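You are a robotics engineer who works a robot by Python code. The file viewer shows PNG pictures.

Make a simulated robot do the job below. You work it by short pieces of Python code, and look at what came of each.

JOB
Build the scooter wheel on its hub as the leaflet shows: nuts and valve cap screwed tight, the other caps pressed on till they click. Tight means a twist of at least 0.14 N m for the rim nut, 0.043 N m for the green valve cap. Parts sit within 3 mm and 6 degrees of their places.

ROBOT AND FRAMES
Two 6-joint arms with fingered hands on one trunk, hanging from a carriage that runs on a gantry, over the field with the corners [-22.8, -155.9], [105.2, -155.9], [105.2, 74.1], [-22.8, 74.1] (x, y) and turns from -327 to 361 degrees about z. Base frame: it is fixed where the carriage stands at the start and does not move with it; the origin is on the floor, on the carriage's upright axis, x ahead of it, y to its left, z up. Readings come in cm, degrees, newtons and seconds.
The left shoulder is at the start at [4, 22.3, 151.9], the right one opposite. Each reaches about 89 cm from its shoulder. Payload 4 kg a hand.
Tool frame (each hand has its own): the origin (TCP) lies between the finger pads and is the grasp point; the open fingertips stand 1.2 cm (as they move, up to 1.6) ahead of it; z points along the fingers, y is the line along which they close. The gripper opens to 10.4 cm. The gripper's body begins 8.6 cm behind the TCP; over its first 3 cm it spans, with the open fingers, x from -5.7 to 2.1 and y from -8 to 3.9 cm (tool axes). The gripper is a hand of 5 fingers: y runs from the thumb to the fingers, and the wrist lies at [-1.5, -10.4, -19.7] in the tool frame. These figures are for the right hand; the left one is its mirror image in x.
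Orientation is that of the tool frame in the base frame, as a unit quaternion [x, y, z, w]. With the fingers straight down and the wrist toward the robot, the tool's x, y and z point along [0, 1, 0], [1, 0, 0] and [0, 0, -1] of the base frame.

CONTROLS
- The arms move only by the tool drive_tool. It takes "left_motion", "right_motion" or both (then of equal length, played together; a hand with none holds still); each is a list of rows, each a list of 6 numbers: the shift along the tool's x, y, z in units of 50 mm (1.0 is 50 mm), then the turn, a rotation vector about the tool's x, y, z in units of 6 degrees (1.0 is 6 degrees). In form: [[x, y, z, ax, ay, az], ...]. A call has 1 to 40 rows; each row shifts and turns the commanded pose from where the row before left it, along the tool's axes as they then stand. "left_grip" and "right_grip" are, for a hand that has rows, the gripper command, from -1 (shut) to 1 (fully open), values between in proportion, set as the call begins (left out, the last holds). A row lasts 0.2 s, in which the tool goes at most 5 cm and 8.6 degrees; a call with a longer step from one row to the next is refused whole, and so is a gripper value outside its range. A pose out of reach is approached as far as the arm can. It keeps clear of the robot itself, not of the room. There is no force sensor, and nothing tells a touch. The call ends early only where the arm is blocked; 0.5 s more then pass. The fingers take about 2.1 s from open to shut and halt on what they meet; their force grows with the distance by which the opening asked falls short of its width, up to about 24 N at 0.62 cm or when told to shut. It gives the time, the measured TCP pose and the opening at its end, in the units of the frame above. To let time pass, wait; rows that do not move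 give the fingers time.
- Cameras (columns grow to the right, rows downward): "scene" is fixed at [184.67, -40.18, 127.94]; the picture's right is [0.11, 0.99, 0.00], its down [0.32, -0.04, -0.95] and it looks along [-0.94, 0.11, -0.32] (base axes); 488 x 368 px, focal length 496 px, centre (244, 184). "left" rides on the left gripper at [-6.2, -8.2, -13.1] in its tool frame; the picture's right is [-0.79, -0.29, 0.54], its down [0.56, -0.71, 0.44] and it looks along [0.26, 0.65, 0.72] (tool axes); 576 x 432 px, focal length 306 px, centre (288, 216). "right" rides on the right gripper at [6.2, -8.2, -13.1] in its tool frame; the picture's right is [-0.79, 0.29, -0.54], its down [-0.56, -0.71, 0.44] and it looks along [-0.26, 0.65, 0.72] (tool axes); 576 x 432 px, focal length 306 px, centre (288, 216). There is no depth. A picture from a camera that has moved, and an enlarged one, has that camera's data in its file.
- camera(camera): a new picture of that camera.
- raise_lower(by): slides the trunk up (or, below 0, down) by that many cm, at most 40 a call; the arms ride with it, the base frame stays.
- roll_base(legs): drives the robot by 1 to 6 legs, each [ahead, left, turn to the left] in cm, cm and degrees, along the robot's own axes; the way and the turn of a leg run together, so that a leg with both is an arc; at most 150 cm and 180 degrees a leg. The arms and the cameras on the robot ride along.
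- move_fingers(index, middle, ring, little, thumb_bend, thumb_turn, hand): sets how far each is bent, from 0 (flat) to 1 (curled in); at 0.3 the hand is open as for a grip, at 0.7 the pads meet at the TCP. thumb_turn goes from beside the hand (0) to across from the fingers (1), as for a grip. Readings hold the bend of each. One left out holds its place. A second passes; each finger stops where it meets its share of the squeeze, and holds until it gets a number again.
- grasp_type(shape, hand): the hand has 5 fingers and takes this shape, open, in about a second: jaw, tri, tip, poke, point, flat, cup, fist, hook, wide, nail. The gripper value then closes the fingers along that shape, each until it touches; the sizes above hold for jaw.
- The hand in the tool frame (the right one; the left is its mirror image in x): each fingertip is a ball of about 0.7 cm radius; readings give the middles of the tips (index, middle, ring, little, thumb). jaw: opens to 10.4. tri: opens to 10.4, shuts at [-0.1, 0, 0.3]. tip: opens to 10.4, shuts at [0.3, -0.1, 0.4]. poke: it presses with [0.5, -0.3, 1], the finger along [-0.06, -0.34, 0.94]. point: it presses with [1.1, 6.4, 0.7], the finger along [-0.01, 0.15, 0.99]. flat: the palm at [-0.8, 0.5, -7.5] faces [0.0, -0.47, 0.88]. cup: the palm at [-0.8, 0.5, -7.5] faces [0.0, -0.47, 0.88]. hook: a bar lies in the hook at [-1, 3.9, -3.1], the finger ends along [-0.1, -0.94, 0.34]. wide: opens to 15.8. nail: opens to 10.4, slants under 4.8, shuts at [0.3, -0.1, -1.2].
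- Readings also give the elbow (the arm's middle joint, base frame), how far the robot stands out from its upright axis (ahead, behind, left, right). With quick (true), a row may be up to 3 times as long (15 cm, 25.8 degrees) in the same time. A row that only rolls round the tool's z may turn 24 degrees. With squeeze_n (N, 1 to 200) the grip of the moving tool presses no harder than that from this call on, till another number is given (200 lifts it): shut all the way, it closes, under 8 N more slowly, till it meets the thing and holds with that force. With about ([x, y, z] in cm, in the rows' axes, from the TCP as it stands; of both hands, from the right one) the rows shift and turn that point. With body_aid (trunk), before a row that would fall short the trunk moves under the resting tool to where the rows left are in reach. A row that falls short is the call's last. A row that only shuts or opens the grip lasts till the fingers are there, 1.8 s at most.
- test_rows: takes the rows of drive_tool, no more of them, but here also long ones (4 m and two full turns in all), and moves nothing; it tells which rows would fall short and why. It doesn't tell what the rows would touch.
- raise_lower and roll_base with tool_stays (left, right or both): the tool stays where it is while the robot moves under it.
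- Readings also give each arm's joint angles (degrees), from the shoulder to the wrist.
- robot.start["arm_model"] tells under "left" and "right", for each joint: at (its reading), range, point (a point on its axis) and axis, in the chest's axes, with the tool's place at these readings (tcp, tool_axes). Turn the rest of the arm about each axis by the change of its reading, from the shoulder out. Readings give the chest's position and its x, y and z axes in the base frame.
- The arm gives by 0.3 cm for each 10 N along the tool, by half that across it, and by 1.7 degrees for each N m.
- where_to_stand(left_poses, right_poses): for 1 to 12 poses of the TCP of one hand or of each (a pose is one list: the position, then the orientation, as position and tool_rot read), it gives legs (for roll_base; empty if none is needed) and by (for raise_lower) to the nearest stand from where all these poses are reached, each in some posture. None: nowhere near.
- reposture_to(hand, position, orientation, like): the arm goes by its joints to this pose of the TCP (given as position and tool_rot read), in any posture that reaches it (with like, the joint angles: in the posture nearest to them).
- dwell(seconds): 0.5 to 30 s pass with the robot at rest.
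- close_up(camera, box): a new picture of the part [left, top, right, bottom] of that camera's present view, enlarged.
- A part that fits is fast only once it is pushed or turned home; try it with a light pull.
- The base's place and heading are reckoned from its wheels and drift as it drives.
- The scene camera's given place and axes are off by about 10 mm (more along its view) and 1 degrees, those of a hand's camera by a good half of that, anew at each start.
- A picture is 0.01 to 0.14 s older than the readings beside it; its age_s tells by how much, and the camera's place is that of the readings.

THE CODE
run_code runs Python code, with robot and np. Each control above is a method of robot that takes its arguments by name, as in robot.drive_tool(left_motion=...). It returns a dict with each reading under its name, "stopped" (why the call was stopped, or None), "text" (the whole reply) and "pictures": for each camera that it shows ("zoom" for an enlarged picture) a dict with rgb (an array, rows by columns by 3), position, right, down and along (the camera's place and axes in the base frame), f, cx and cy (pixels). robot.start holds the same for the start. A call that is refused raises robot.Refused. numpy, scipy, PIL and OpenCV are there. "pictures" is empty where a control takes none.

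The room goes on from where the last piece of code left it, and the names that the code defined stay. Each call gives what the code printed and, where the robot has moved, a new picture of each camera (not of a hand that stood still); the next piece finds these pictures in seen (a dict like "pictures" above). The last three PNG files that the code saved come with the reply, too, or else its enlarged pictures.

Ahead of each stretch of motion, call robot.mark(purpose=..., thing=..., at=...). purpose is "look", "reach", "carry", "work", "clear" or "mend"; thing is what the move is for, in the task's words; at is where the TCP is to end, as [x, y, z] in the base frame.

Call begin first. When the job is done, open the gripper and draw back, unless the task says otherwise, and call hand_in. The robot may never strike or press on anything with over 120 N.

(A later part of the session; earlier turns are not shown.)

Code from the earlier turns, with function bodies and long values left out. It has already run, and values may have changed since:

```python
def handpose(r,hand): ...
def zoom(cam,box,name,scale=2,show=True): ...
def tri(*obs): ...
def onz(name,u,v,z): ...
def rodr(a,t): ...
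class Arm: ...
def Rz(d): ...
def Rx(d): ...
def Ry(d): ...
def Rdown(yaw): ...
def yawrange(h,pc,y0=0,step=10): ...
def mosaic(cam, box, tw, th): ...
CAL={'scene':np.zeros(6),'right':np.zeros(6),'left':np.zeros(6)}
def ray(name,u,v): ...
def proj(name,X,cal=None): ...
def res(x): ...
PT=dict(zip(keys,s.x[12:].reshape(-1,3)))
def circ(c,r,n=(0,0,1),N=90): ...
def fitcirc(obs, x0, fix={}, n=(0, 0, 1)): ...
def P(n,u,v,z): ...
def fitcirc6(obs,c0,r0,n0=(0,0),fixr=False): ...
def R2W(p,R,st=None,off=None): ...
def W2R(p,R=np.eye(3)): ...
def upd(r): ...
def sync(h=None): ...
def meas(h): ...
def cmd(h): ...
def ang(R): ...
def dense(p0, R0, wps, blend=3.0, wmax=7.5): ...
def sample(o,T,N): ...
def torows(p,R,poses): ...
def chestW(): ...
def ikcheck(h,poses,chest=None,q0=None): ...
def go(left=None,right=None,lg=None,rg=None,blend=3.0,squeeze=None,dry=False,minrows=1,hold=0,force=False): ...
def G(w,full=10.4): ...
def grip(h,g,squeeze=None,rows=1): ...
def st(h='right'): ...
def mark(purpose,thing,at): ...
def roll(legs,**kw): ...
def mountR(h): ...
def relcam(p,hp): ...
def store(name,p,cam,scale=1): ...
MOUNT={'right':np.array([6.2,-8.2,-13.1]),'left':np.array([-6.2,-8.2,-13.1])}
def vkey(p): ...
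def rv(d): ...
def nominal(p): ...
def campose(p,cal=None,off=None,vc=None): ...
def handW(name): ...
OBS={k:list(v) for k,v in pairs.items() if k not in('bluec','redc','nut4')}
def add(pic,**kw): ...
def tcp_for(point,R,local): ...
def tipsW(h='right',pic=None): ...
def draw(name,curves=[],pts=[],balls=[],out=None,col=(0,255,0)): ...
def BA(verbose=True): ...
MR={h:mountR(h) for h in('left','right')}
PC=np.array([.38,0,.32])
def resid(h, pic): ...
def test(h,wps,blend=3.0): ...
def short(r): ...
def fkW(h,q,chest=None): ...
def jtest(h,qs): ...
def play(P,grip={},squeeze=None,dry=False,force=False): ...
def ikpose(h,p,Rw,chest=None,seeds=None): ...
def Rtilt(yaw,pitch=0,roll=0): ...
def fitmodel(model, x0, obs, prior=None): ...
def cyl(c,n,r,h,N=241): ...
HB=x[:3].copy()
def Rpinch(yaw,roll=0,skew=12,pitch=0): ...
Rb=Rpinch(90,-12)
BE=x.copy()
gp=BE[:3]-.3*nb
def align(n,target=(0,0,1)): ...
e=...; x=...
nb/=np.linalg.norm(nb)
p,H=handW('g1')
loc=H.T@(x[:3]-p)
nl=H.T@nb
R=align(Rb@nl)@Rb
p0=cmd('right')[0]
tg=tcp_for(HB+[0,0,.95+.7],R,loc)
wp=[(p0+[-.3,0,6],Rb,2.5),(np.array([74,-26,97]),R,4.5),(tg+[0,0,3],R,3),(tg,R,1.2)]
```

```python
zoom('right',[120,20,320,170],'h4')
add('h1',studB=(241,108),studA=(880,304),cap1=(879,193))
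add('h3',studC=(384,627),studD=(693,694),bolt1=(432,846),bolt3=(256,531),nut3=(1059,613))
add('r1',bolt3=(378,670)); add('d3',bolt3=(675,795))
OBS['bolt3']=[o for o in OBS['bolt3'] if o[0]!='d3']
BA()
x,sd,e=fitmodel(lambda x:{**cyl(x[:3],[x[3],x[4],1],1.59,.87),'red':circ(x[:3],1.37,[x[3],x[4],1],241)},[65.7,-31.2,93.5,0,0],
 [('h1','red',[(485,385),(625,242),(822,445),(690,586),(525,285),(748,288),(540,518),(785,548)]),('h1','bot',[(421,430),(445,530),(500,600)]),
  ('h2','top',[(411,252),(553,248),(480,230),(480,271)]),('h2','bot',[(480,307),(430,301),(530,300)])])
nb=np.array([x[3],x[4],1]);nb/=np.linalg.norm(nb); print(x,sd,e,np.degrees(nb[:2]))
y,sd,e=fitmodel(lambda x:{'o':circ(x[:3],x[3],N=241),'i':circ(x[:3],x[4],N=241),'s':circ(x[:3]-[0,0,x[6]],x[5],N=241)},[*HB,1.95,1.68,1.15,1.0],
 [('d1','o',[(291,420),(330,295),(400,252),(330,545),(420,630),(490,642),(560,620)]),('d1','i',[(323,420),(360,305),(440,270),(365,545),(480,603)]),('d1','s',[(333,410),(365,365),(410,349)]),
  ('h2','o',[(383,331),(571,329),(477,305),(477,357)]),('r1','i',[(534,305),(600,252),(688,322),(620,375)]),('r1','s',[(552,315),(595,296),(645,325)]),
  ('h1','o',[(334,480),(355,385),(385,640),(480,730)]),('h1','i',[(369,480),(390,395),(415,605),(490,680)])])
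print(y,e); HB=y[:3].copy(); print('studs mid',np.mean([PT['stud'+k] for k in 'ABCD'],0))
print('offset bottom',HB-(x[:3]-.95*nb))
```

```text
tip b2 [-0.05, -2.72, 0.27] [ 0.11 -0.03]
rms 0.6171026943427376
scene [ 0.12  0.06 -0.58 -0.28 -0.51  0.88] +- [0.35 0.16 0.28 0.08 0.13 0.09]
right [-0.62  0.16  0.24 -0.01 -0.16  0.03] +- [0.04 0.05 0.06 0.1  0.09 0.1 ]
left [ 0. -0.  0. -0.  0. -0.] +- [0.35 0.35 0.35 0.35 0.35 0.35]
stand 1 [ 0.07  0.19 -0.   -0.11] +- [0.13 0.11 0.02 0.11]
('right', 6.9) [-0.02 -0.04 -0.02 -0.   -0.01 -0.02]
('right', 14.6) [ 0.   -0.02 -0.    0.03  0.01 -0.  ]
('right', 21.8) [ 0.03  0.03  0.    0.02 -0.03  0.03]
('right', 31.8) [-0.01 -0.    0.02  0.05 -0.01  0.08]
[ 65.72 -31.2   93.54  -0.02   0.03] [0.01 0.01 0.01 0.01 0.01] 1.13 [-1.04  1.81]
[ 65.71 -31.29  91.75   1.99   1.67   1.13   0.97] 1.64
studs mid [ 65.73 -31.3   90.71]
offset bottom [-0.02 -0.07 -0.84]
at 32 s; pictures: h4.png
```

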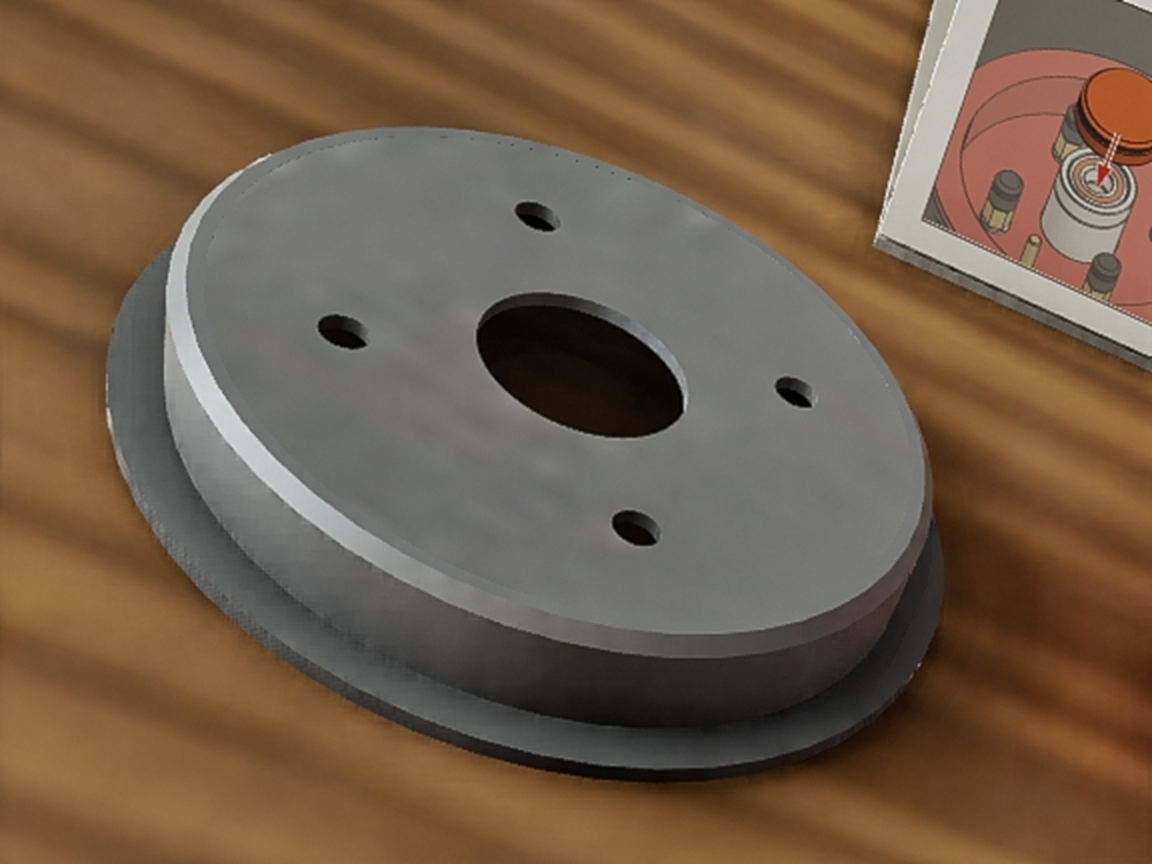

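```python
p0,R0=cmd('right')
c=x[:3]-.45*nb; A=align(nb); 
p1=c+A@(p0-c)+np.array([-.01,-.09,-.5]); R=A@R0
go(right=[(p1,R,.4)]); st()
zoom('scene',[200,145,262,192],'h2b')
grip('right',G(4.2)); st()
zoom('right',[200,215,368,341],'i1')
zoom('scene',[200,145,262,192],'i2')
```

```text
right t 32.7 pos [ 66.16 -31.08  92.92] err [-0.1   0.23  0.27] roterr [ 0.01 -0.09 -0.05] w 2.53 bend [0.61, 1.0, 1.0, 1.0, 0.59, 1.0] 
  tips [[0.66, 1.88, 0.38], [-1.0, -0.14, -5.94], [-2.71, -0.51, -6.51], [-4.29, -0.8, -7.04], [0.08, -2.2, 0.34]] q [-21.8, 31.8, 0.0, 103.8, 68.8, -79.5, -73.6]
right t 34.2 pos [ 66.14 -31.09  92.93] err [-0.12  0.22  0.28] roterr [-0.11 -0.08 -0.04] w 4.06 bend [0.54, 0.93, 0.95, 0.97, 0.54, 1.0] 
  tips [[0.8, 2.73, 0.45], [-1.0, -0.26, -4.8], [-2.6, -0.69, -5.57], [-4.2, -1.0, -6.36], [0.03, -2.95, 0.25]] q [-21.9, 31.8, 0.0, 103.8, 68.8, -79.5, -73.6]
at 34 s; pictures: scene, right, h2b.png, i1.png, i2.png
```

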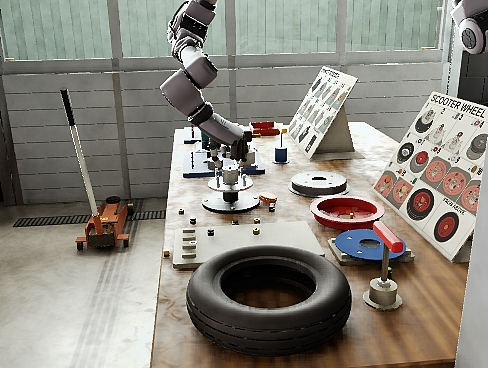

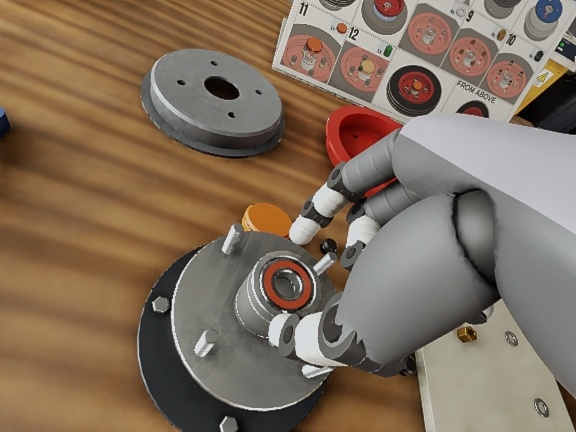

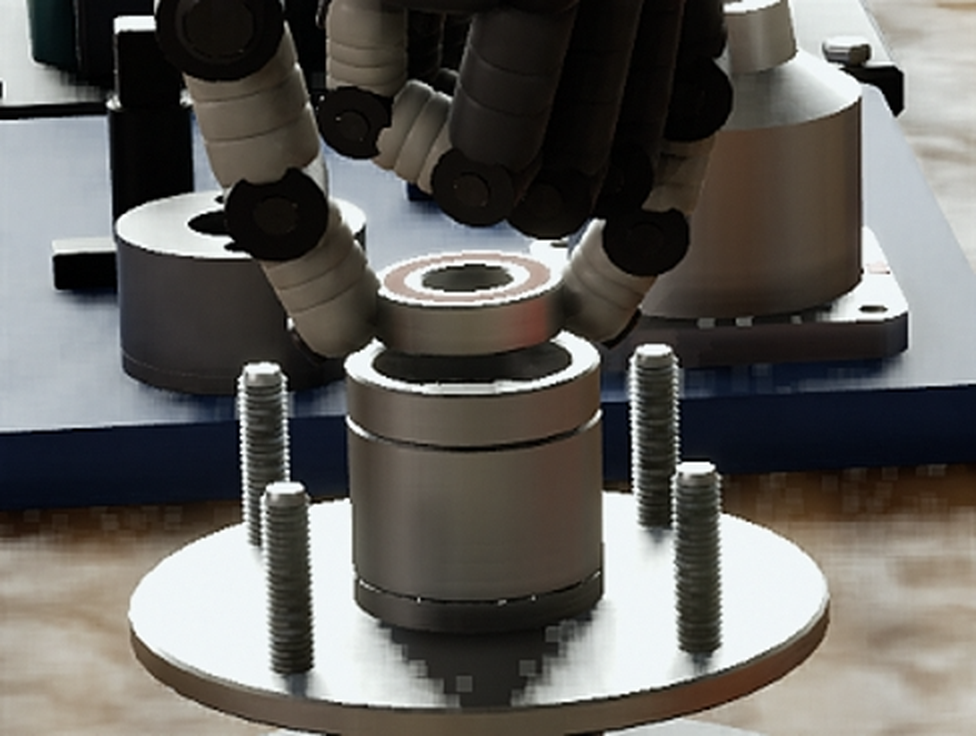

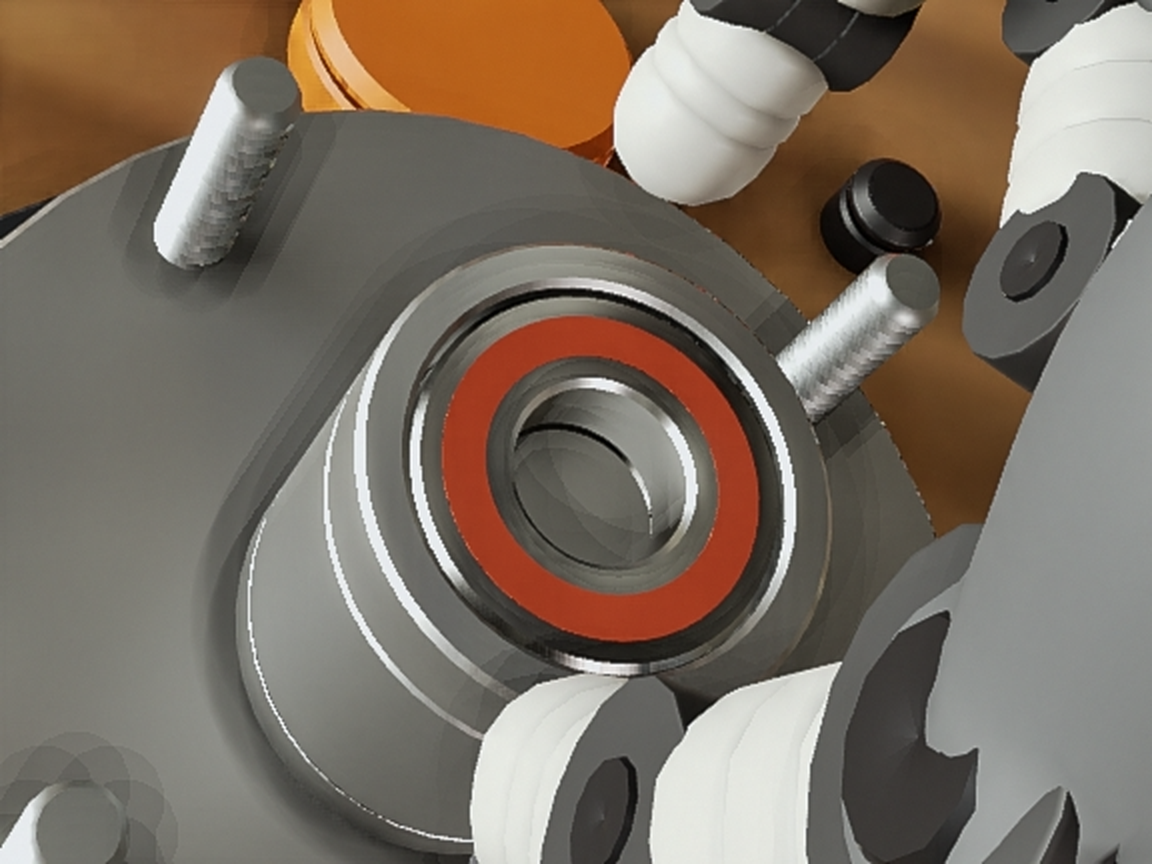

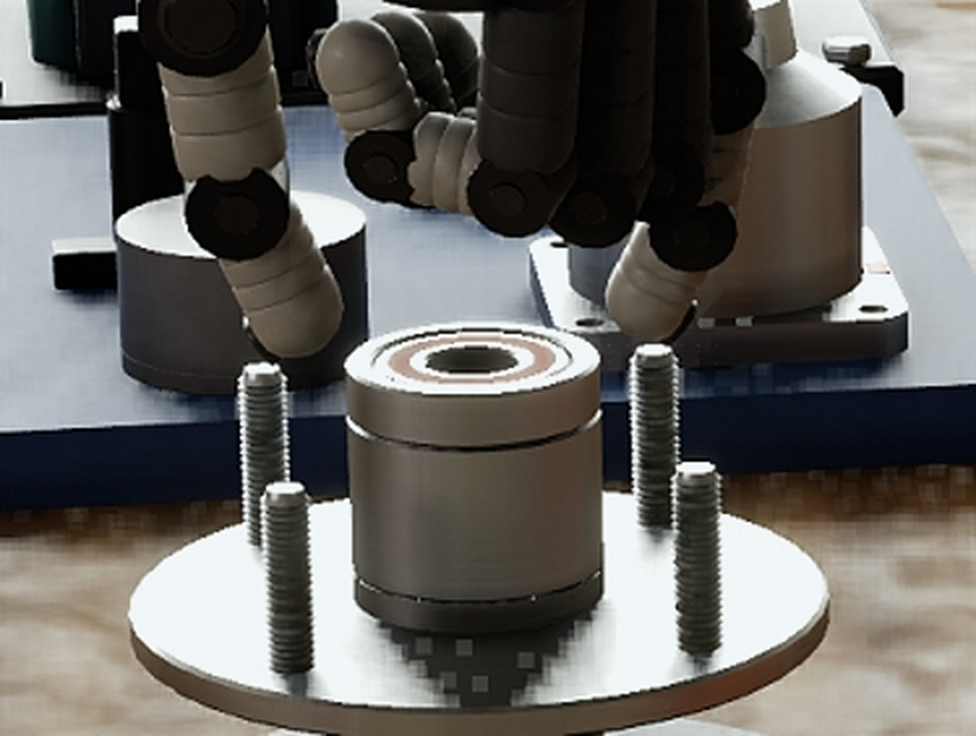

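```python
hp,H=handW('b1')
def intool(pic,u,v,x):
    c,d=ray(pic,u,v); c=H.T@(c-hp); d=H.T@d; return (c+d*(x-c[0])/d[0]).round(2)
for n,a in dict(iMCP=('b2',312,105,1.7),iPIP=('b2',288,378,1.7),iDIP=('b2',325,508,1.6),tB=('b2',665,60,1.2),tMCP=('b2',745,258,1.0),tIP=('b2',712,436,.8),mDIP=('b2',485,345,-.3),mbot=('b2',400,385,-1),back0=('b3',185,440,1),back1=('b3',390,265,-1),palm0=('b3',240,500,1),palm1=('b3',400,440,1),palm2=('b3',515,370,0),fl=('b3',490,265,-1.5),hous=('b3',640,100,-1.5),h2=('b3',800,190,-1.5),h2b=('b3',780,283,-1.5),cam=('b3',643,285,7),camb=('b3',638,342,7)).items(): print(n,intool(*a))
```

```text
iMCP [ 1.7   3.19 -8.31]
iPIP [ 1.7   3.75 -3.49]
iDIP [ 1.6   3.2  -1.06]
tB [ 1.2  -2.78 -8.66]
tMCP [ 1.   -4.12 -5.  ]
tIP [ 0.8  -3.54 -1.7 ]
mDIP [-0.3   0.27 -3.18]
mbot [-1.    1.72 -2.26]
back0 [ 1.    3.65 -9.42]
back1 [ -1.    -2.9  -14.13]
palm0 [ 1.    2.04 -7.42]
palm1 [ 1.   -2.93 -9.11]
palm2 [  0.    -6.63 -10.89]
fl [ -1.5   -6.07 -13.88]
hous [ -1.5  -10.72 -18.88]
h2 [ -1.5  -15.79 -15.87]
h2b [ -1.5  -15.24 -12.92]
cam [  7.    -9.32 -15.25]
camb [  7.    -9.19 -13.58]
at 34 s; pictures: none, as the robot has not moved
```

```python
ZT=82.2; ZY=83.2
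def caps(a,b,r0,r1=None,n=6):
    r1=r0 if r1 is None else r1
    return [(*(np.array(a)+(np.array(b)-np.array(a))*t),r0+(r1-r0)*t) for t in np.linspace(0,1,n)]
def body():
    S={}
    S['palm']=sum([caps((x,2.4,-8.9+dz),(x*.6-.6,-4,-12.4),1.55,2.0) for x,dz in((.8,0),(-1,0),(-2.8,-.1),(-4.3,-.4))],[])
    S['wrist']=caps((-1.5,-6.1,-13.9),(-1.5,-7,-15),3.9,3.9,2)+[(-1.5,-10.5,-19,5.8),(-1.5,-15.5,-16.3,3.8),(1.5,-13,-17.5,4),(-4.5,-13,-17.5,4)]
    S['cam']=[(6.6,-9.0,-14.2,2.1)]
    return S
def tipmodel(w,hand='right'):
    h=(w+1.65)/2; d=h-2.55; S=body()
    pip=(1.0,3.75+.5*d,-3.3);dip=(.92,3.2+.8*d,-.85);tip=(.8,h,.35)
    S['index']=caps((1.0,3.2,-8.1),pip,.85)+caps(pip,dip,.8,.75,3)+caps(dip,tip,.72,.72,3)
    tm=(0,-4.1-.35*d,-4.8);ti=(0,-3.5-.75*d,-1.55);tt=(-.05,-h-.1,.28)
    S['thumb']=caps((.4,-2.8,-8.5),tm,1.9,1.2)+caps(tm,ti,1.05,.9,4)+caps(ti,tt,.85,.82,3)
    S['curl']=sum([caps((x,3.2,-8.1+dz/2),(x,3.2,-3.1+dz),.85)+caps((x,3.2,-3.1+dz),(x,.3,-3.0+dz),.8,.8,3) for x,dz in((-1.05,0),(-3,-.6),(-5,-1.6))],[])
    S={k:np.array(v) for k,v in S.items()}
    if hand=='left':
        for v in S.values(): v[:,0]*=-1
    return S
def sd_cyl(P,c,r,z0,z1,rin=0):
    q=np.linalg.norm(P[:,:2]-np.array(c)[:2],axis=1); dr=np.maximum(q-r,rin-q) if rin else q-r; dz=np.maximum(z0-P[:,2],P[:,2]-z1)
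    return np.minimum(np.maximum(dr,dz),0)+np.hypot(np.maximum(dr,0),np.maximum(dz,0))
def sd_box(P,lo,hi):
    d=np.maximum(np.array(lo)-P,P-np.array(hi)); return np.minimum(d.max(1),0)+np.linalg.norm(np.maximum(d,0),axis=1)
def sd_tyre(P,c,zc):
    q=np.linalg.norm(P[:,:2]-np.array(c)[:2],axis=1); dr=np.abs(q-10.375)-(2.725-2.0); dz=np.abs(P[:,2]-zc)-(3.0-2.0)
    return np.minimum(np.minimum(np.maximum(dr,dz),0)+np.hypot(np.maximum(dr,0),np.maximum(dz,0))-2.0,sd_cyl(P,c,10,zc-2.5,zc+2.5,7.65))
def sd_leaf(P):
    n=np.array([0,-26.4,14.5]);n/=np.linalg.norm(n)
    return np.maximum((P-[62,7.0,82.6])@n,sd_box(P,[62,7,82],[104.5,28,109.2]))
ENV={'table':lambda P:sd_box(P,[-60,-47.45,78],[128,36.5,ZT]),'tray':lambda P:sd_box(P,[82.25,-45.3,ZT],[99.1,-15.3,ZY]),
 'foot':lambda P:sd_cyl(P,HB,7.4,ZT,ZY),'post':lambda P:sd_cyl(P,HB,2.03,ZT,91.75),'flange':lambda P:sd_cyl(P,HB,5.65,87.3,87.75),
 'studs':lambda P:np.min([sd_cyl(P,PT['stud'+k],.37,87,90.72) for k in'ABCD'],0),
 'tyre':lambda P:sd_tyre(P,(115.8,-29.3),85.2),'red':lambda P:sd_cyl(P,(79.6,-5.1),8.55,ZT,84.8),'grey':lambda P:sd_cyl(P,(57.1,-6),8.55,ZT,84.8),
 'blue':lambda P:sd_cyl(P,(97.7,-5.9),7,ZT,84.2),'wrench':lambda P:np.minimum(sd_box(P,[110.5,-11.5,92],[119.8,-8.3,94.5]),sd_cyl(P,(115.2,-9.9),2.3,ZT,93)),
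 'leaflet':sd_leaf,'other':lambda P:sd_box(P,[-40,-44.5,ZT],[42.5,-8,93])}
SMALL={k:(PT[k][:2].copy(),r,PT[k][2]) for k,r in dict(cap1=.75,cap2=.75,cap3=.75,cap4=.75,nut1=.75,nut2=.75,nut3=.75,green=.65).items()}
SMALL['orange']=(PT['orange'][:2].copy(),2.35,84.3);SMALL['nut4']=(np.array([93.2,-46.6]),.9,83.5)
def clear(S,p,R,skip=(),top=4):
    out=[]
    for part,A in S.items():
        P=p+A[:,:3]@R.T
        for k,f in ENV.items():
            if k not in skip: out.append((round(float((f(P)-A[:,3]).min()),2),part,k))
        for k,(c,r,z) in SMALL.items():
            if k not in skip: out.append((round(float((sd_cyl(P,c,r,ZT,z)-A[:,3]).min()),2),part,k))
    return sorted(out)[:top]
c1=PT['cap1'].copy(); c1[2]=ZT+.9
for y in(90,110,125,140):
    Rr=Rpinch(y,0,15); p=tcp_for(c1,Rr,PC); print('cap1',y,clear(tipmodel(2.8),p,Rr,skip=('cap1','table')),ikpose('right',p,Rr))
x,sd,e=fitmodel(lambda x:{'t':circ(x[:3],x[5],[x[3],x[4],1],241)},[66,-21.6,84,0,.2,2.1],
 [('s7','t',[(408,40),(470,12),(655,78),(590,106),(480,85),(570,25)]),('d3','t',[(52,725),(100,625),(215,570),(305,650),(250,755),(135,802)]),('r1','t',[(76,240),(170,186),(283,255),(200,314),(120,298),(240,200)])])
no=np.array([x[3],x[4],1]);no/=np.linalg.norm(no); OR=x.copy(); print('orange',x,e,np.degrees(np.arccos(no[2])))
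for y in(-20,0,15,30,150,165,180):
    Rr=align([0,0,1],no)@Rpinch(y,0,8); p=tcp_for(OR[:3]-.85*no,Rr,PC); print('orange',y,clear(tipmodel(6),p,Rr,skip=('orange','cap1')),ikpose('right',p,Rr))
```

```text
cap1 90 [(1.4, 'thumb', 'foot'), (1.62, 'thumb', 'flange'), (2.25, 'thumb', 'studs'), (3.59, 'wrist', 'studs')] (0.0, array([-12.,   8.,  86.,  47., -69., -88.]))
cap1 110 [(2.1, 'thumb', 'foot'), (2.7, 'thumb', 'flange'), (3.07, 'thumb', 'studs'), (3.37, 'index', 'orange')] (0.0, array([  -5.,    7.,   81.,   45.,  -82., -104.]))
cap1 125 [(2.64, 'index', 'orange'), (2.77, 'thumb', 'foot'), (3.66, 'thumb', 'flange'), (3.75, 'thumb', 'studs')] (0.0, array([  -1.,    5.,   76.,   40.,  -90., -116.]))
cap1 140 [(1.89, 'index', 'orange'), (3.48, 'thumb', 'foot'), (3.77, 'curl', 'red'), (4.1, 'thumb', 'nut2')] (0.0, array([   3.,    3.,   71.,   32.,  -96., -128.]))
orange [ 65.98 -21.54  83.88   0.05   0.18   2.2 ] 2.34 10.525182286261733
orange -20 [(-0.38, 'curl', 'flange'), (-0.02, 'thumb', 'table'), (0.17, 'index', 'table'), (0.9, 'index', 'foot')] (np.float64(3.03), array([-32., -10.,  79., -77., -31.,  79.]))
orange 0 [(-0.07, 'index', 'table'), (0.23, 'thumb', 'table'), (0.28, 'curl', 'flange'), (0.35, 'curl', 'studs')] (np.float64(1.43), array([-33., -10.,  84., -54., -21.,  42.]))
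orange 15 [(-0.24, 'index', 'table'), (0.22, 'curl', 'flange'), (0.4, 'thumb', 'table'), (1.02, 'curl', 'studs')] (np.float64(0.94), array([-33., -10.,  91., -21., -24.,  -2.]))
orange 30 [(-0.39, 'index', 'table'), (0.28, 'thumb', 'foot'), (0.29, 'curl', 'flange'), (0.55, 'thumb', 'table')] (0.0, array([-32.,  -7.,  96.,   2., -33., -31.]))
orange 150 [(-0.11, 'index', 'table'), (0.14, 'thumb', 'foot'), (0.27, 'thumb', 'table'), (2.27, 'thumb', 'flange')] (0.0, array([  -4.,   -6.,   75.,    8., -102., -138.]))
orange 165 [(0.07, 'index', 'table'), (0.08, 'thumb', 'table'), (1.15, 'thumb', 'foot'), (3.01, 'curl', 'table')] (0.0, array([  -1.,   -9.,   69.,   -2., -104., -150.]))
orange 180 [(-0.11, 'thumb', 'table'), (0.25, 'index', 'table'), (2.13, 'thumb', 'foot'), (2.26, 'index', 'foot')] (np.float64(2.6), array([  -0.,  -10.,   64.,  -12., -104., -163.]))
at 34 s; pictures: none, as the robot has not moved
```

```python
def pathclear(h,wps,S,blend=3.0,skip=(),top=4):
    o,T=dense(*cmd(h),wps,blend); best={}
    for p,Rr in sample(o,T,60):
        for d,a,b in clear(S,p,Rr,skip,top=6): best[(a,b)]=min(best.get((a,b),9e9),d)
    return sorted([(d,*k) for k,d in best.items()])[:top]
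def box_at(cam,X,w):
    base=robot.start['pictures'][cam]; Hh,Ww=base['rgb'].shape[:2]
    if cam=='scene': n='sc0'
    else:
        p,Rr=meas(cam); c=p+Rr@MOUNT[cam]; C=Rr@MR[cam]; c=c+C@CAL[cam][:3]
        Y=C.T@(np.array(X)-c); u,v=288+306*Y[0]/Y[2],216+306*Y[1]/Y[2]
    if cam=='scene': u,v=proj('sc0',np.array(X,float))
    h=w*Hh/Ww; l=int(np.clip(u-w/2,0,Ww-w)); t=int(np.clip(v-h/2,0,Hh-h))
    return [l,t,l+w,t+int(round(h))]
CNT=[0]
def look(X,hand='right',wh=128,ws=56,show=True):
    CNT[0]+=1; a,b='H%d'%CNT[0],'S%d'%CNT[0]
    zoom(hand,box_at(hand,X,wh),a,show=show); zoom('scene',box_at('scene',X,ws),b,show=show); print('pics',a,b); return a,b
R=Rpinch(110,0,15); p0,R0=cmd('right')
c1=PT['cap1'].copy(); c1[2]=ZT+.9
tg=tcp_for(c1,R,PC)-np.array([0,.1,.12])
mark('reach','black cap under the wheel\'s place',tg)
wp=[(p0+[0,0,2.5],R0,2.5),(tg+[0,0,12],R,4),(tg+[0,0,2],R,3.5),(tg,R,1)]
print(pathclear('right',wp,tipmodel(3),skip=('cap1',)))
go(right=wp,rg=G(3.0),blend=[2.5,5,1]); st()
look(c1)
```

```text
[(-0.02, 'thumb', 'post'), (-0.0, 'thumb', 'table'), (0.03, 'index', 'table'), (0.17, 'index', 'post')]
right t 36.5 pos [ 73.   -21.75  83.37] err [-0.04  0.05  0.07] roterr [0.21 0.35 0.17] w 2.87 bend [0.59, 0.93, 0.95, 0.96, 0.59, 1.0] 
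  tips [[0.7, 2.19, 0.4], [-0.97, -0.41, -4.61], [-2.62, -0.65, -5.51], [-4.18, -1.02, -6.27], [0.06, -2.25, 0.3]] q [-5.0, 7.3, 0.0, 79.7, 45.0, -81.8, -103.9]
pics H1 S1
at 36 s; pictures: scene, right, H1.png, S1.png
```

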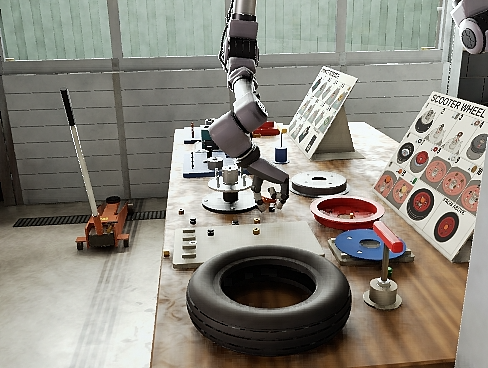

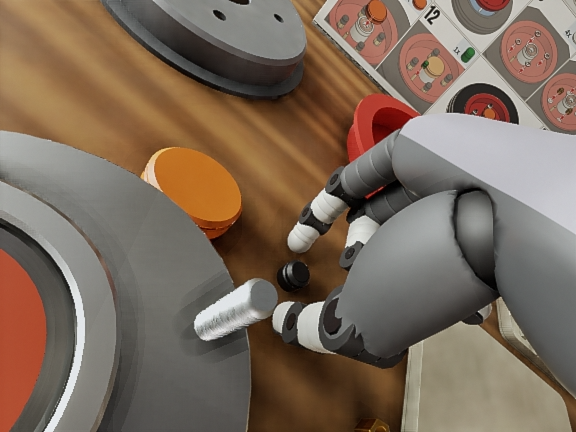

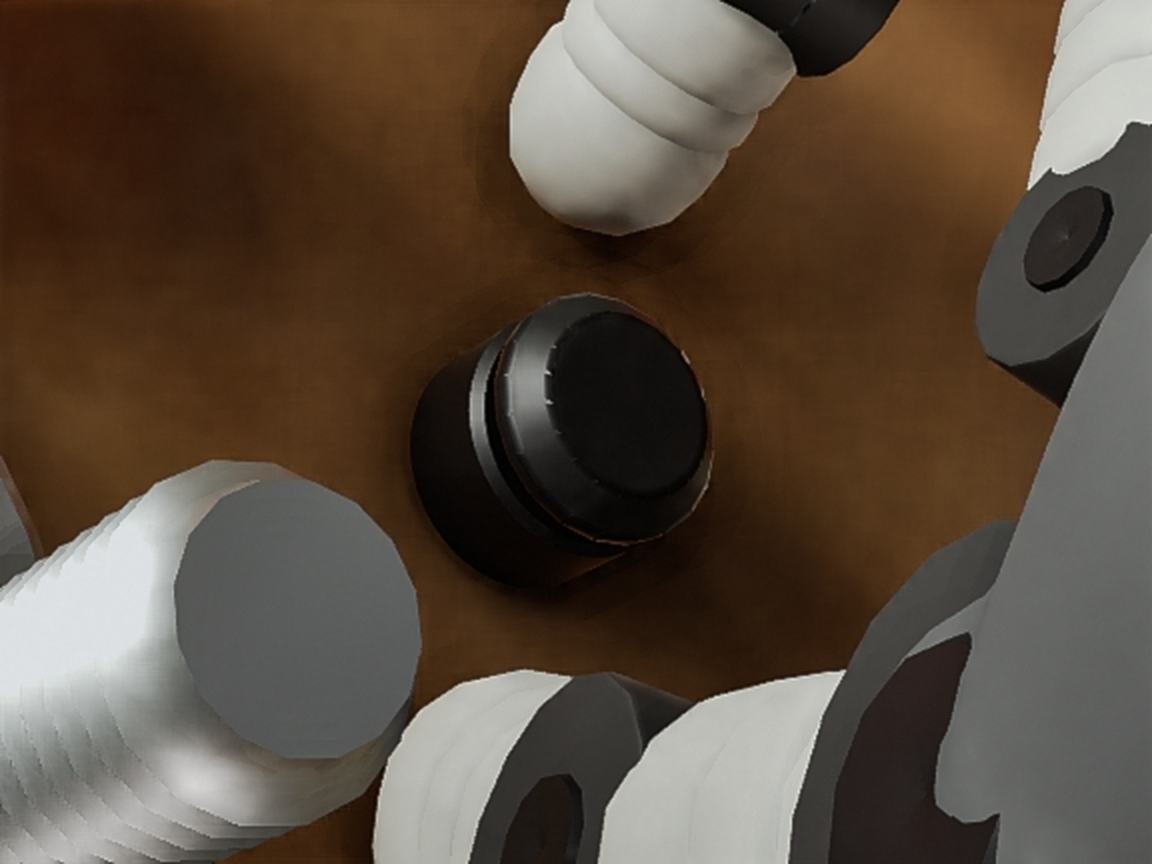

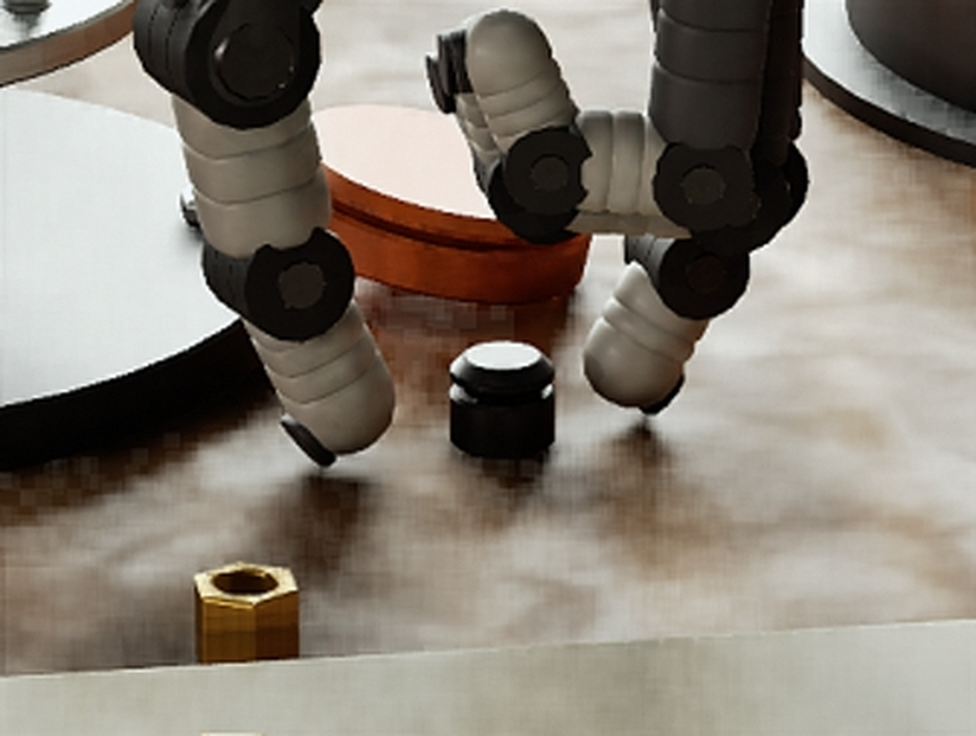

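```python
grip('right',-1,squeeze=6); st()
look(c1)
```

```text
right t 38.0 pos [ 73.04 -21.76  83.36] err [0.   0.04 0.06] roterr [0.1  0.35 0.17] w 0.68 bend [0.67, 0.96, 0.98, 0.99, 0.65, 1.0] 
  tips [[0.57, 0.96, 0.45], [-0.94, -0.43, -5.2], [-2.6, -0.68, -6.05], [-4.19, -1.0, -6.56], [-0.17, -1.24, 0.23]] q [-4.9, 7.3, 0.0, 79.6, 45.0, -81.7, -103.9]
pics H2 S2
at 38 s; pictures: scene, right, H2.png, S2.png
```

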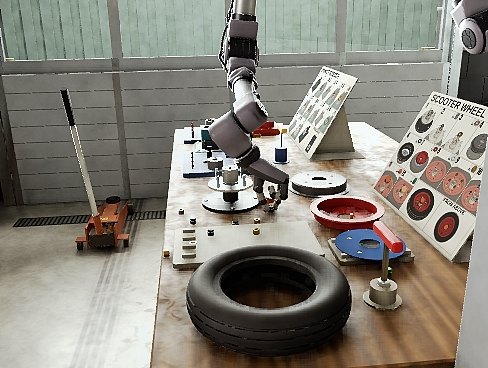

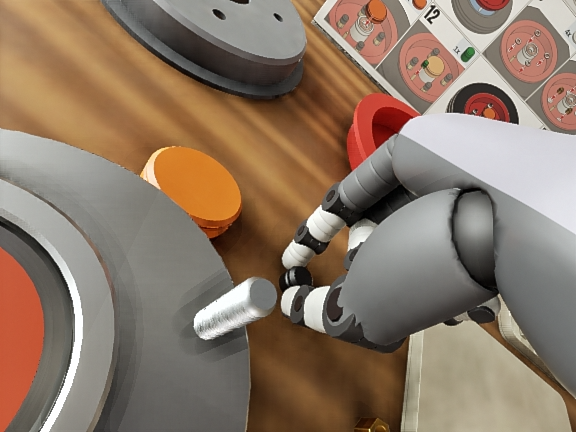

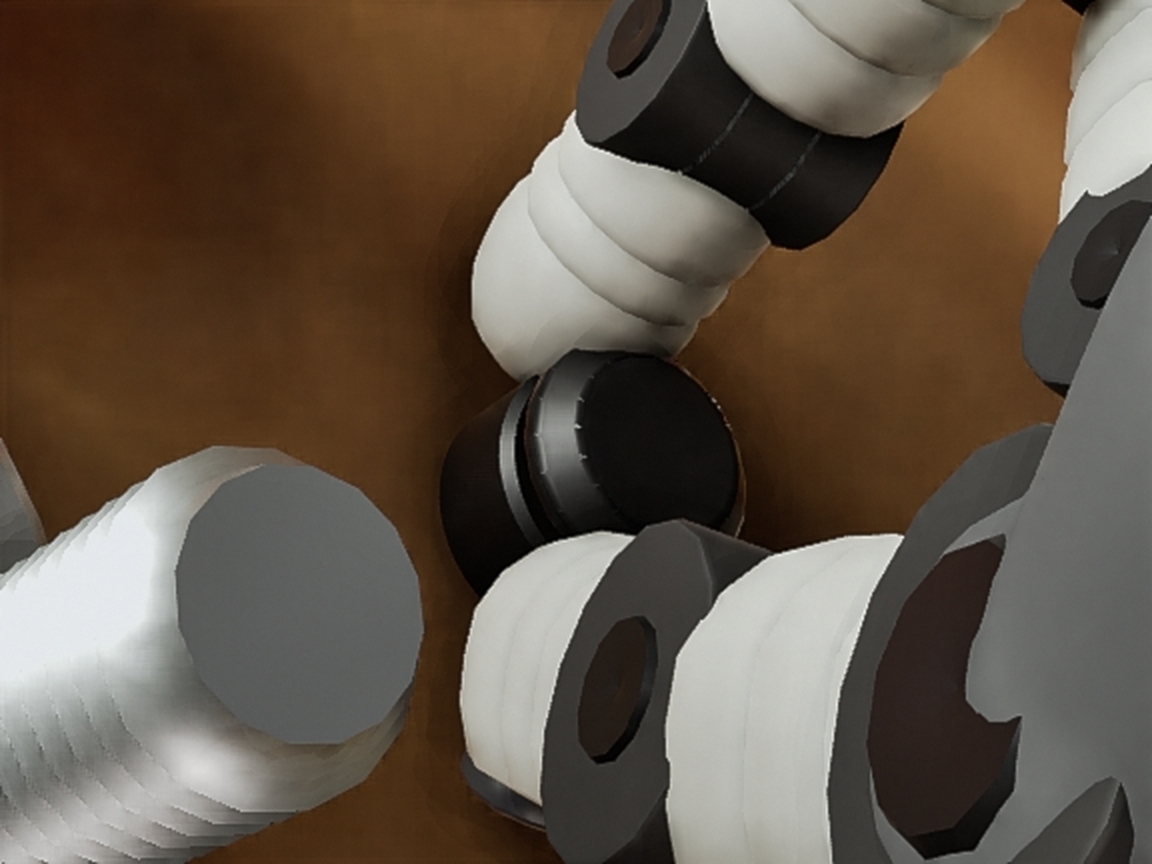

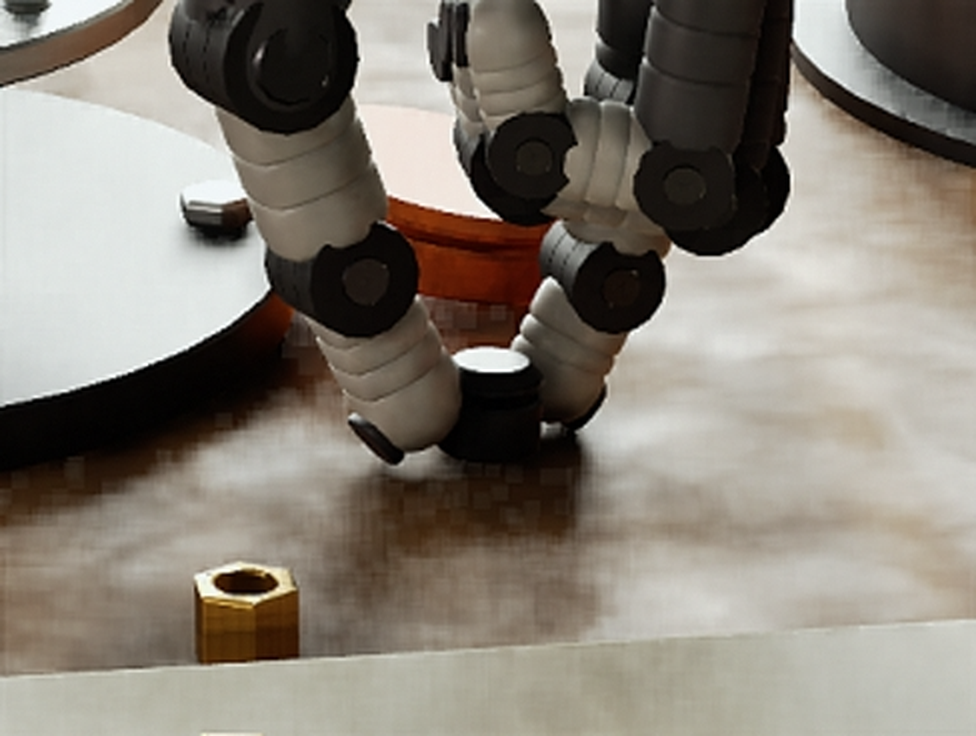

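```python
def inhand(a,uva,b,uvb):
    X,e=tri((a,*uva),(b,*uvb)); p,H=handW(a); return X,H.T@(X-p),e
print(inhand('H1',(627,404),'S1',(503,354)))
X,loc,e=inhand('H2',(658,445),'S2',(491,360)); print(X,loc,e)
p0,R0=cmd('right'); R=Rpinch(95,0,15)
dst=np.array([85.6,-20.8,ZY+(X[2]-ZT)+.03])
tg=tcp_for(dst,R,loc)-resid('right','H2')
mark('carry','black cap to the tray',tg)
wp=[(p0+[0,0,3.5],R0,2),(tg+[0,0,3],R,4),(tg+[0,0,.5],R,1.5),(tg,R,.5)]
go(right=wp,blend=[2.5,2.5,.3]); st()
look(dst)
```

```text
(array([ 72.67, -21.7 ,  83.45]), array([ 0.34,  0.11, -0.09]), [0.03, 0.03])
[ 72.91 -21.89  83.48] [ 0.15 -0.09 -0.13] [0.05, 0.05]
right t 40.1 pos [ 85.64 -20.59  84.43] err [-0.12  0.16  0.1 ] roterr [0.36 0.2  0.14] w 0.75 bend [0.68, 1.0, 1.0, 1.0, 0.66, 1.0] 
  tips [[0.66, 0.92, 0.45], [-0.87, -0.28, -5.78], [-2.75, -0.49, -6.57], [-4.33, -0.76, -6.99], [-0.01, -1.43, 0.29]] q [12.2, 5.4, 0.0, 62.1, 44.3, -73.3, -93.5]
pics H3 S3
at 40 s; pictures: scene, right, H3.png, S3.png
```

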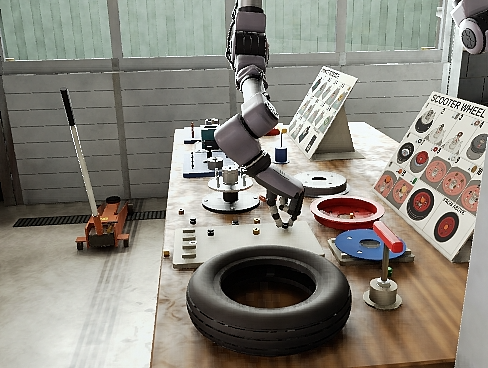

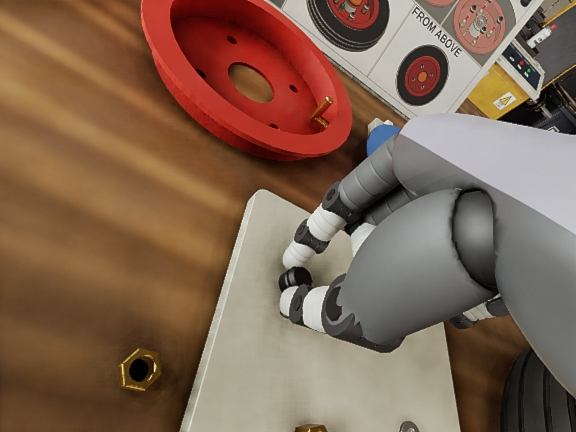

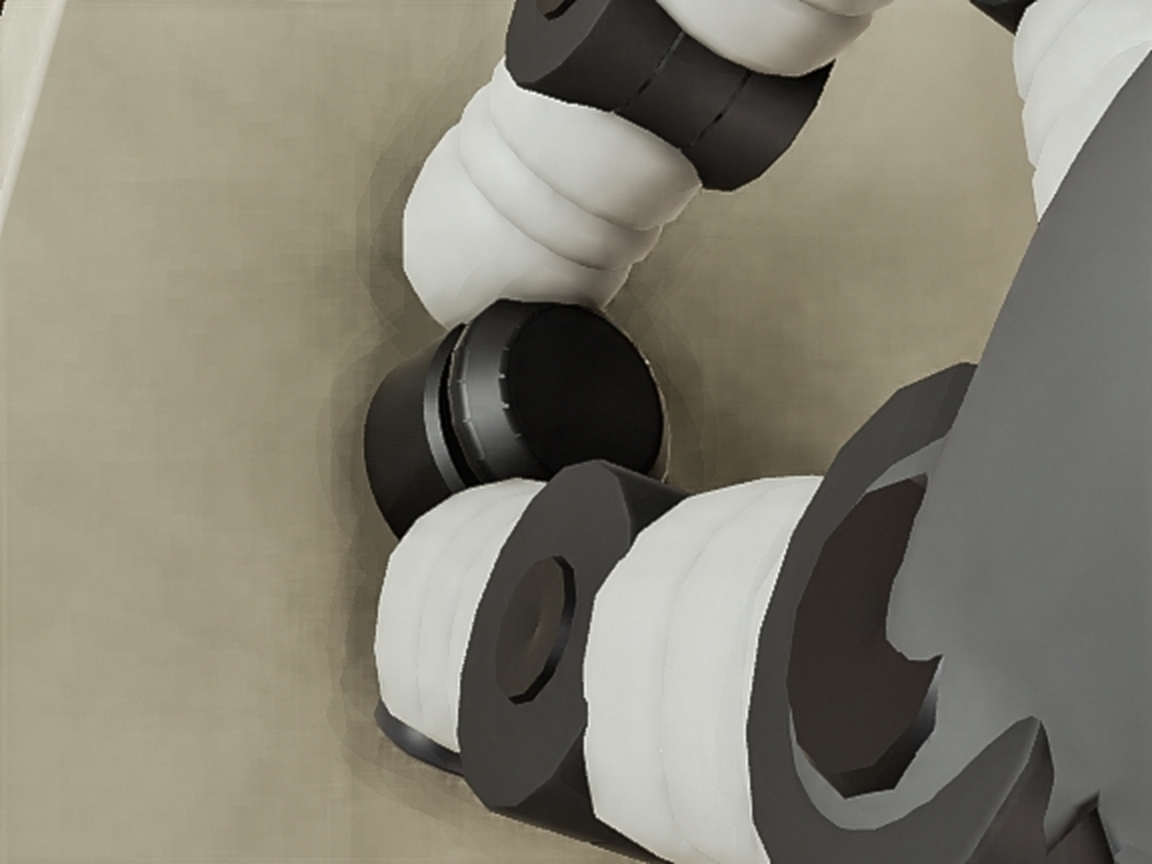

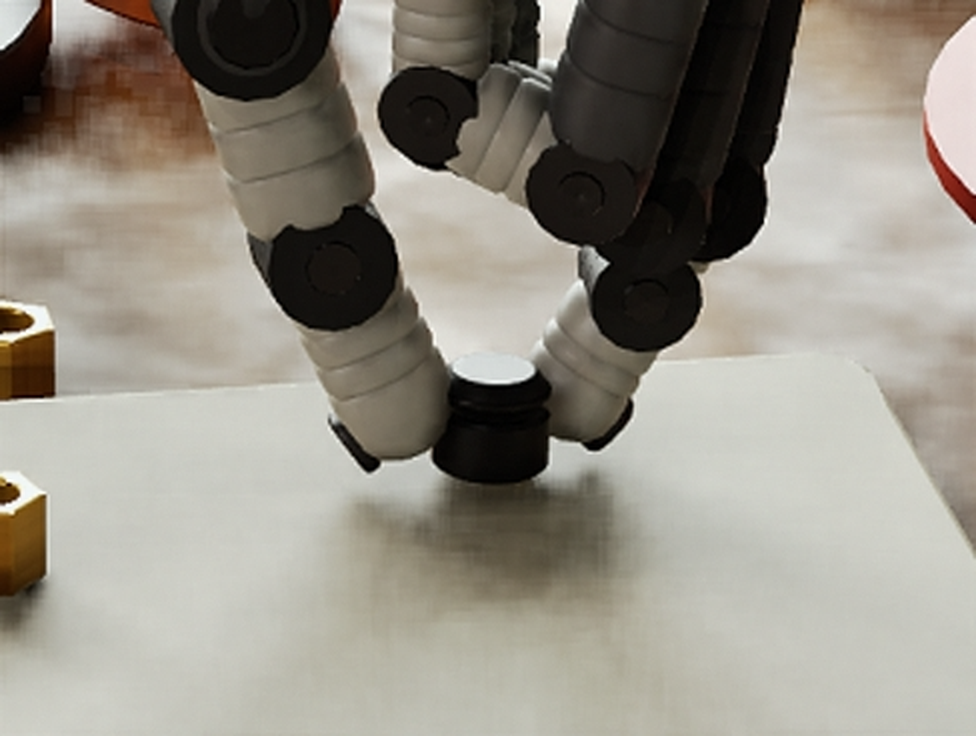

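```python
print(inhand('H3',(586,392),'S3',(495,367)))
p0,R0=cmd('right')
go(right=[(p0-[0,0,.08],R0,.3)])
mark('clear','black cap',p0+[0,0,3])
grip('right',G(2.8))
del SMALL['cap1']
R=align([0,0,1],no)@Rpinch(160,0,8); og=OR[:3]-.62*no
PCo=np.array([.42,-.05,.35])
tg=tcp_for(og,R,PCo)-np.array([0,.08,.08])
mark('reach','orange cap',tg)
wp=[(p0+[0,0,5],R0,2.5),(tg+[3,0,9],R,4.5),(tg+[0,0,3],R,3),(tg,R,1)]
print(pathclear('right',wp,tipmodel(6),skip=('orange',),top=6))
go(right=wp,rg=G(6.2),blend=[3,4,1]); st()
look(og,wh=200,ws=80)
zoom('scene',box_at('scene',dst,56),'x1')
```

```text
(array([ 85.5 , -20.78,  84.6 ]), array([ 0.17, -0.09, -0.2 ]), [0.01, 0.01])
[(0.11, 'thumb', 'tray'), (0.14, 'index', 'tray'), (0.18, 'index', 'table'), (0.31, 'thumb', 'table'), (0.84, 'thumb', 'foot'), (2.23, 'thumb', 'nut3')]
TEST: ['row 9, 10, 11 (row 9: joint 5 at its end (1 is at the shoulder); short by 0.6 cm and 2.0 degrees; another posture of the arm reaches the last pose; with body_aid the robot looks for a place from which the rows are in reach)']
Traceback (most recent call last):
  File "code48", line 13, in <module>
    go(right=wp,rg=G(6.2),blend=[3,4,1]); st()
    ~~^^^^^^^^^^^^^^^^^^^^^^^^^^^^^^^^^^
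  File "code16", line 97, in go
    return play(P,{'left':lg,'right':rg},squeeze,dry,force)
  File "code27", line 10, in play
    if not(dry or force): raise RuntimeError('would fall short')
                          ^^^^^^^^^^^^^^^^^^^^^^^^^^^^^^^^^^^^^^
RuntimeError: would fall short
at 42 s; pictures: scene, right
```

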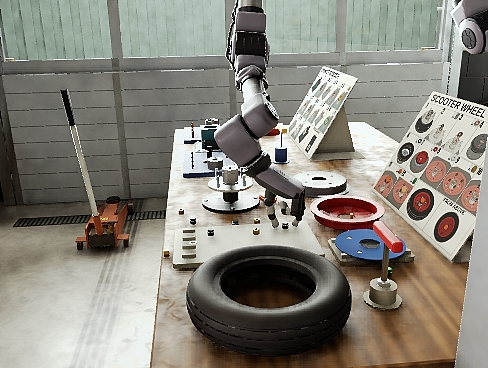

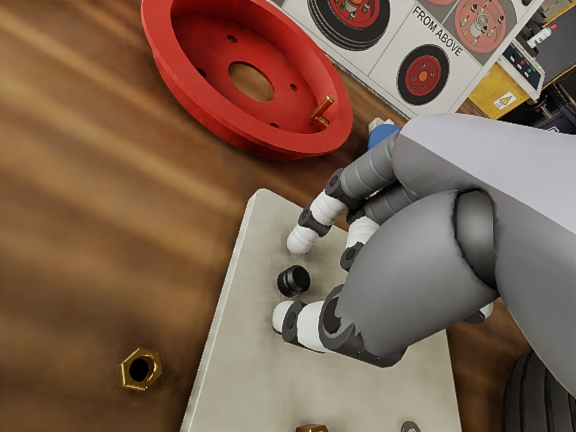

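```python
a,b=look(dst,show=False)
X,_=tri(('H3',586,392),('S3',495,367)); SMALL['cap1']=(np.array([85.5,-20.8]),.75,84.5)
R=align([0,0,1],no)@Rpinch(157,0,8)
tg=tcp_for(og,R,PCo)-np.array([0,.08,.08])
p0,R0=cmd('right')
wp=[(p0+[0,0,3.2],R0,2.5),(tg+[7,-.5,4],Rpinch(130,0,8),4.5),(tg+[0,0,2.8],R,3),(tg,R,1)]
print(pathclear('right',wp,tipmodel(6),blend=[1.5,4,1.2],skip=('orange',),top=6))
go(right=wp,rg=G(6.2),blend=[1.5,4,1.2],dry=True)
go(right=wp,rg=G(6.2),blend=[1.5,4,1.2]); st()
look(og,wh=200,ws=80)
zoom('scene',box_at('scene',dst,56),'x1')
```

```text
pics H4 S4
[(0.09, 'thumb', 'tray'), (0.12, 'index', 'tray'), (0.14, 'index', 'table'), (0.35, 'thumb', 'table'), (0.64, 'thumb', 'foot'), (2.15, 'curl', 'cap1')]
right 15 {'err': 0, 'jump': np.float64(6.7), 'margin': array([ 62.,   2.,  61., 120.,   6.,  28.]), 'q': array([  -3.,   -7.,   73.,    4., -104., -144.])}
right t 45.9 pos [ 66.11 -21.11  83.62] err [-0.02  0.18  0.17] roterr [ 0.1   0.13 -0.17] w 6.23 bend [0.47, 0.93, 0.95, 0.96, 0.46, 1.0] 
  tips [[0.92, 3.67, 0.43], [-1.03, -0.41, -4.84], [-2.58, -0.71, -5.54], [-4.21, -0.96, -6.22], [-0.02, -3.88, 0.27]] q [-2.7, -7.6, 0.0, 72.7, 3.5, -103.8, -143.5]
pics H5 S5
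at 46 s; pictures: scene, right, H5.png, S5.png, x1.png
```

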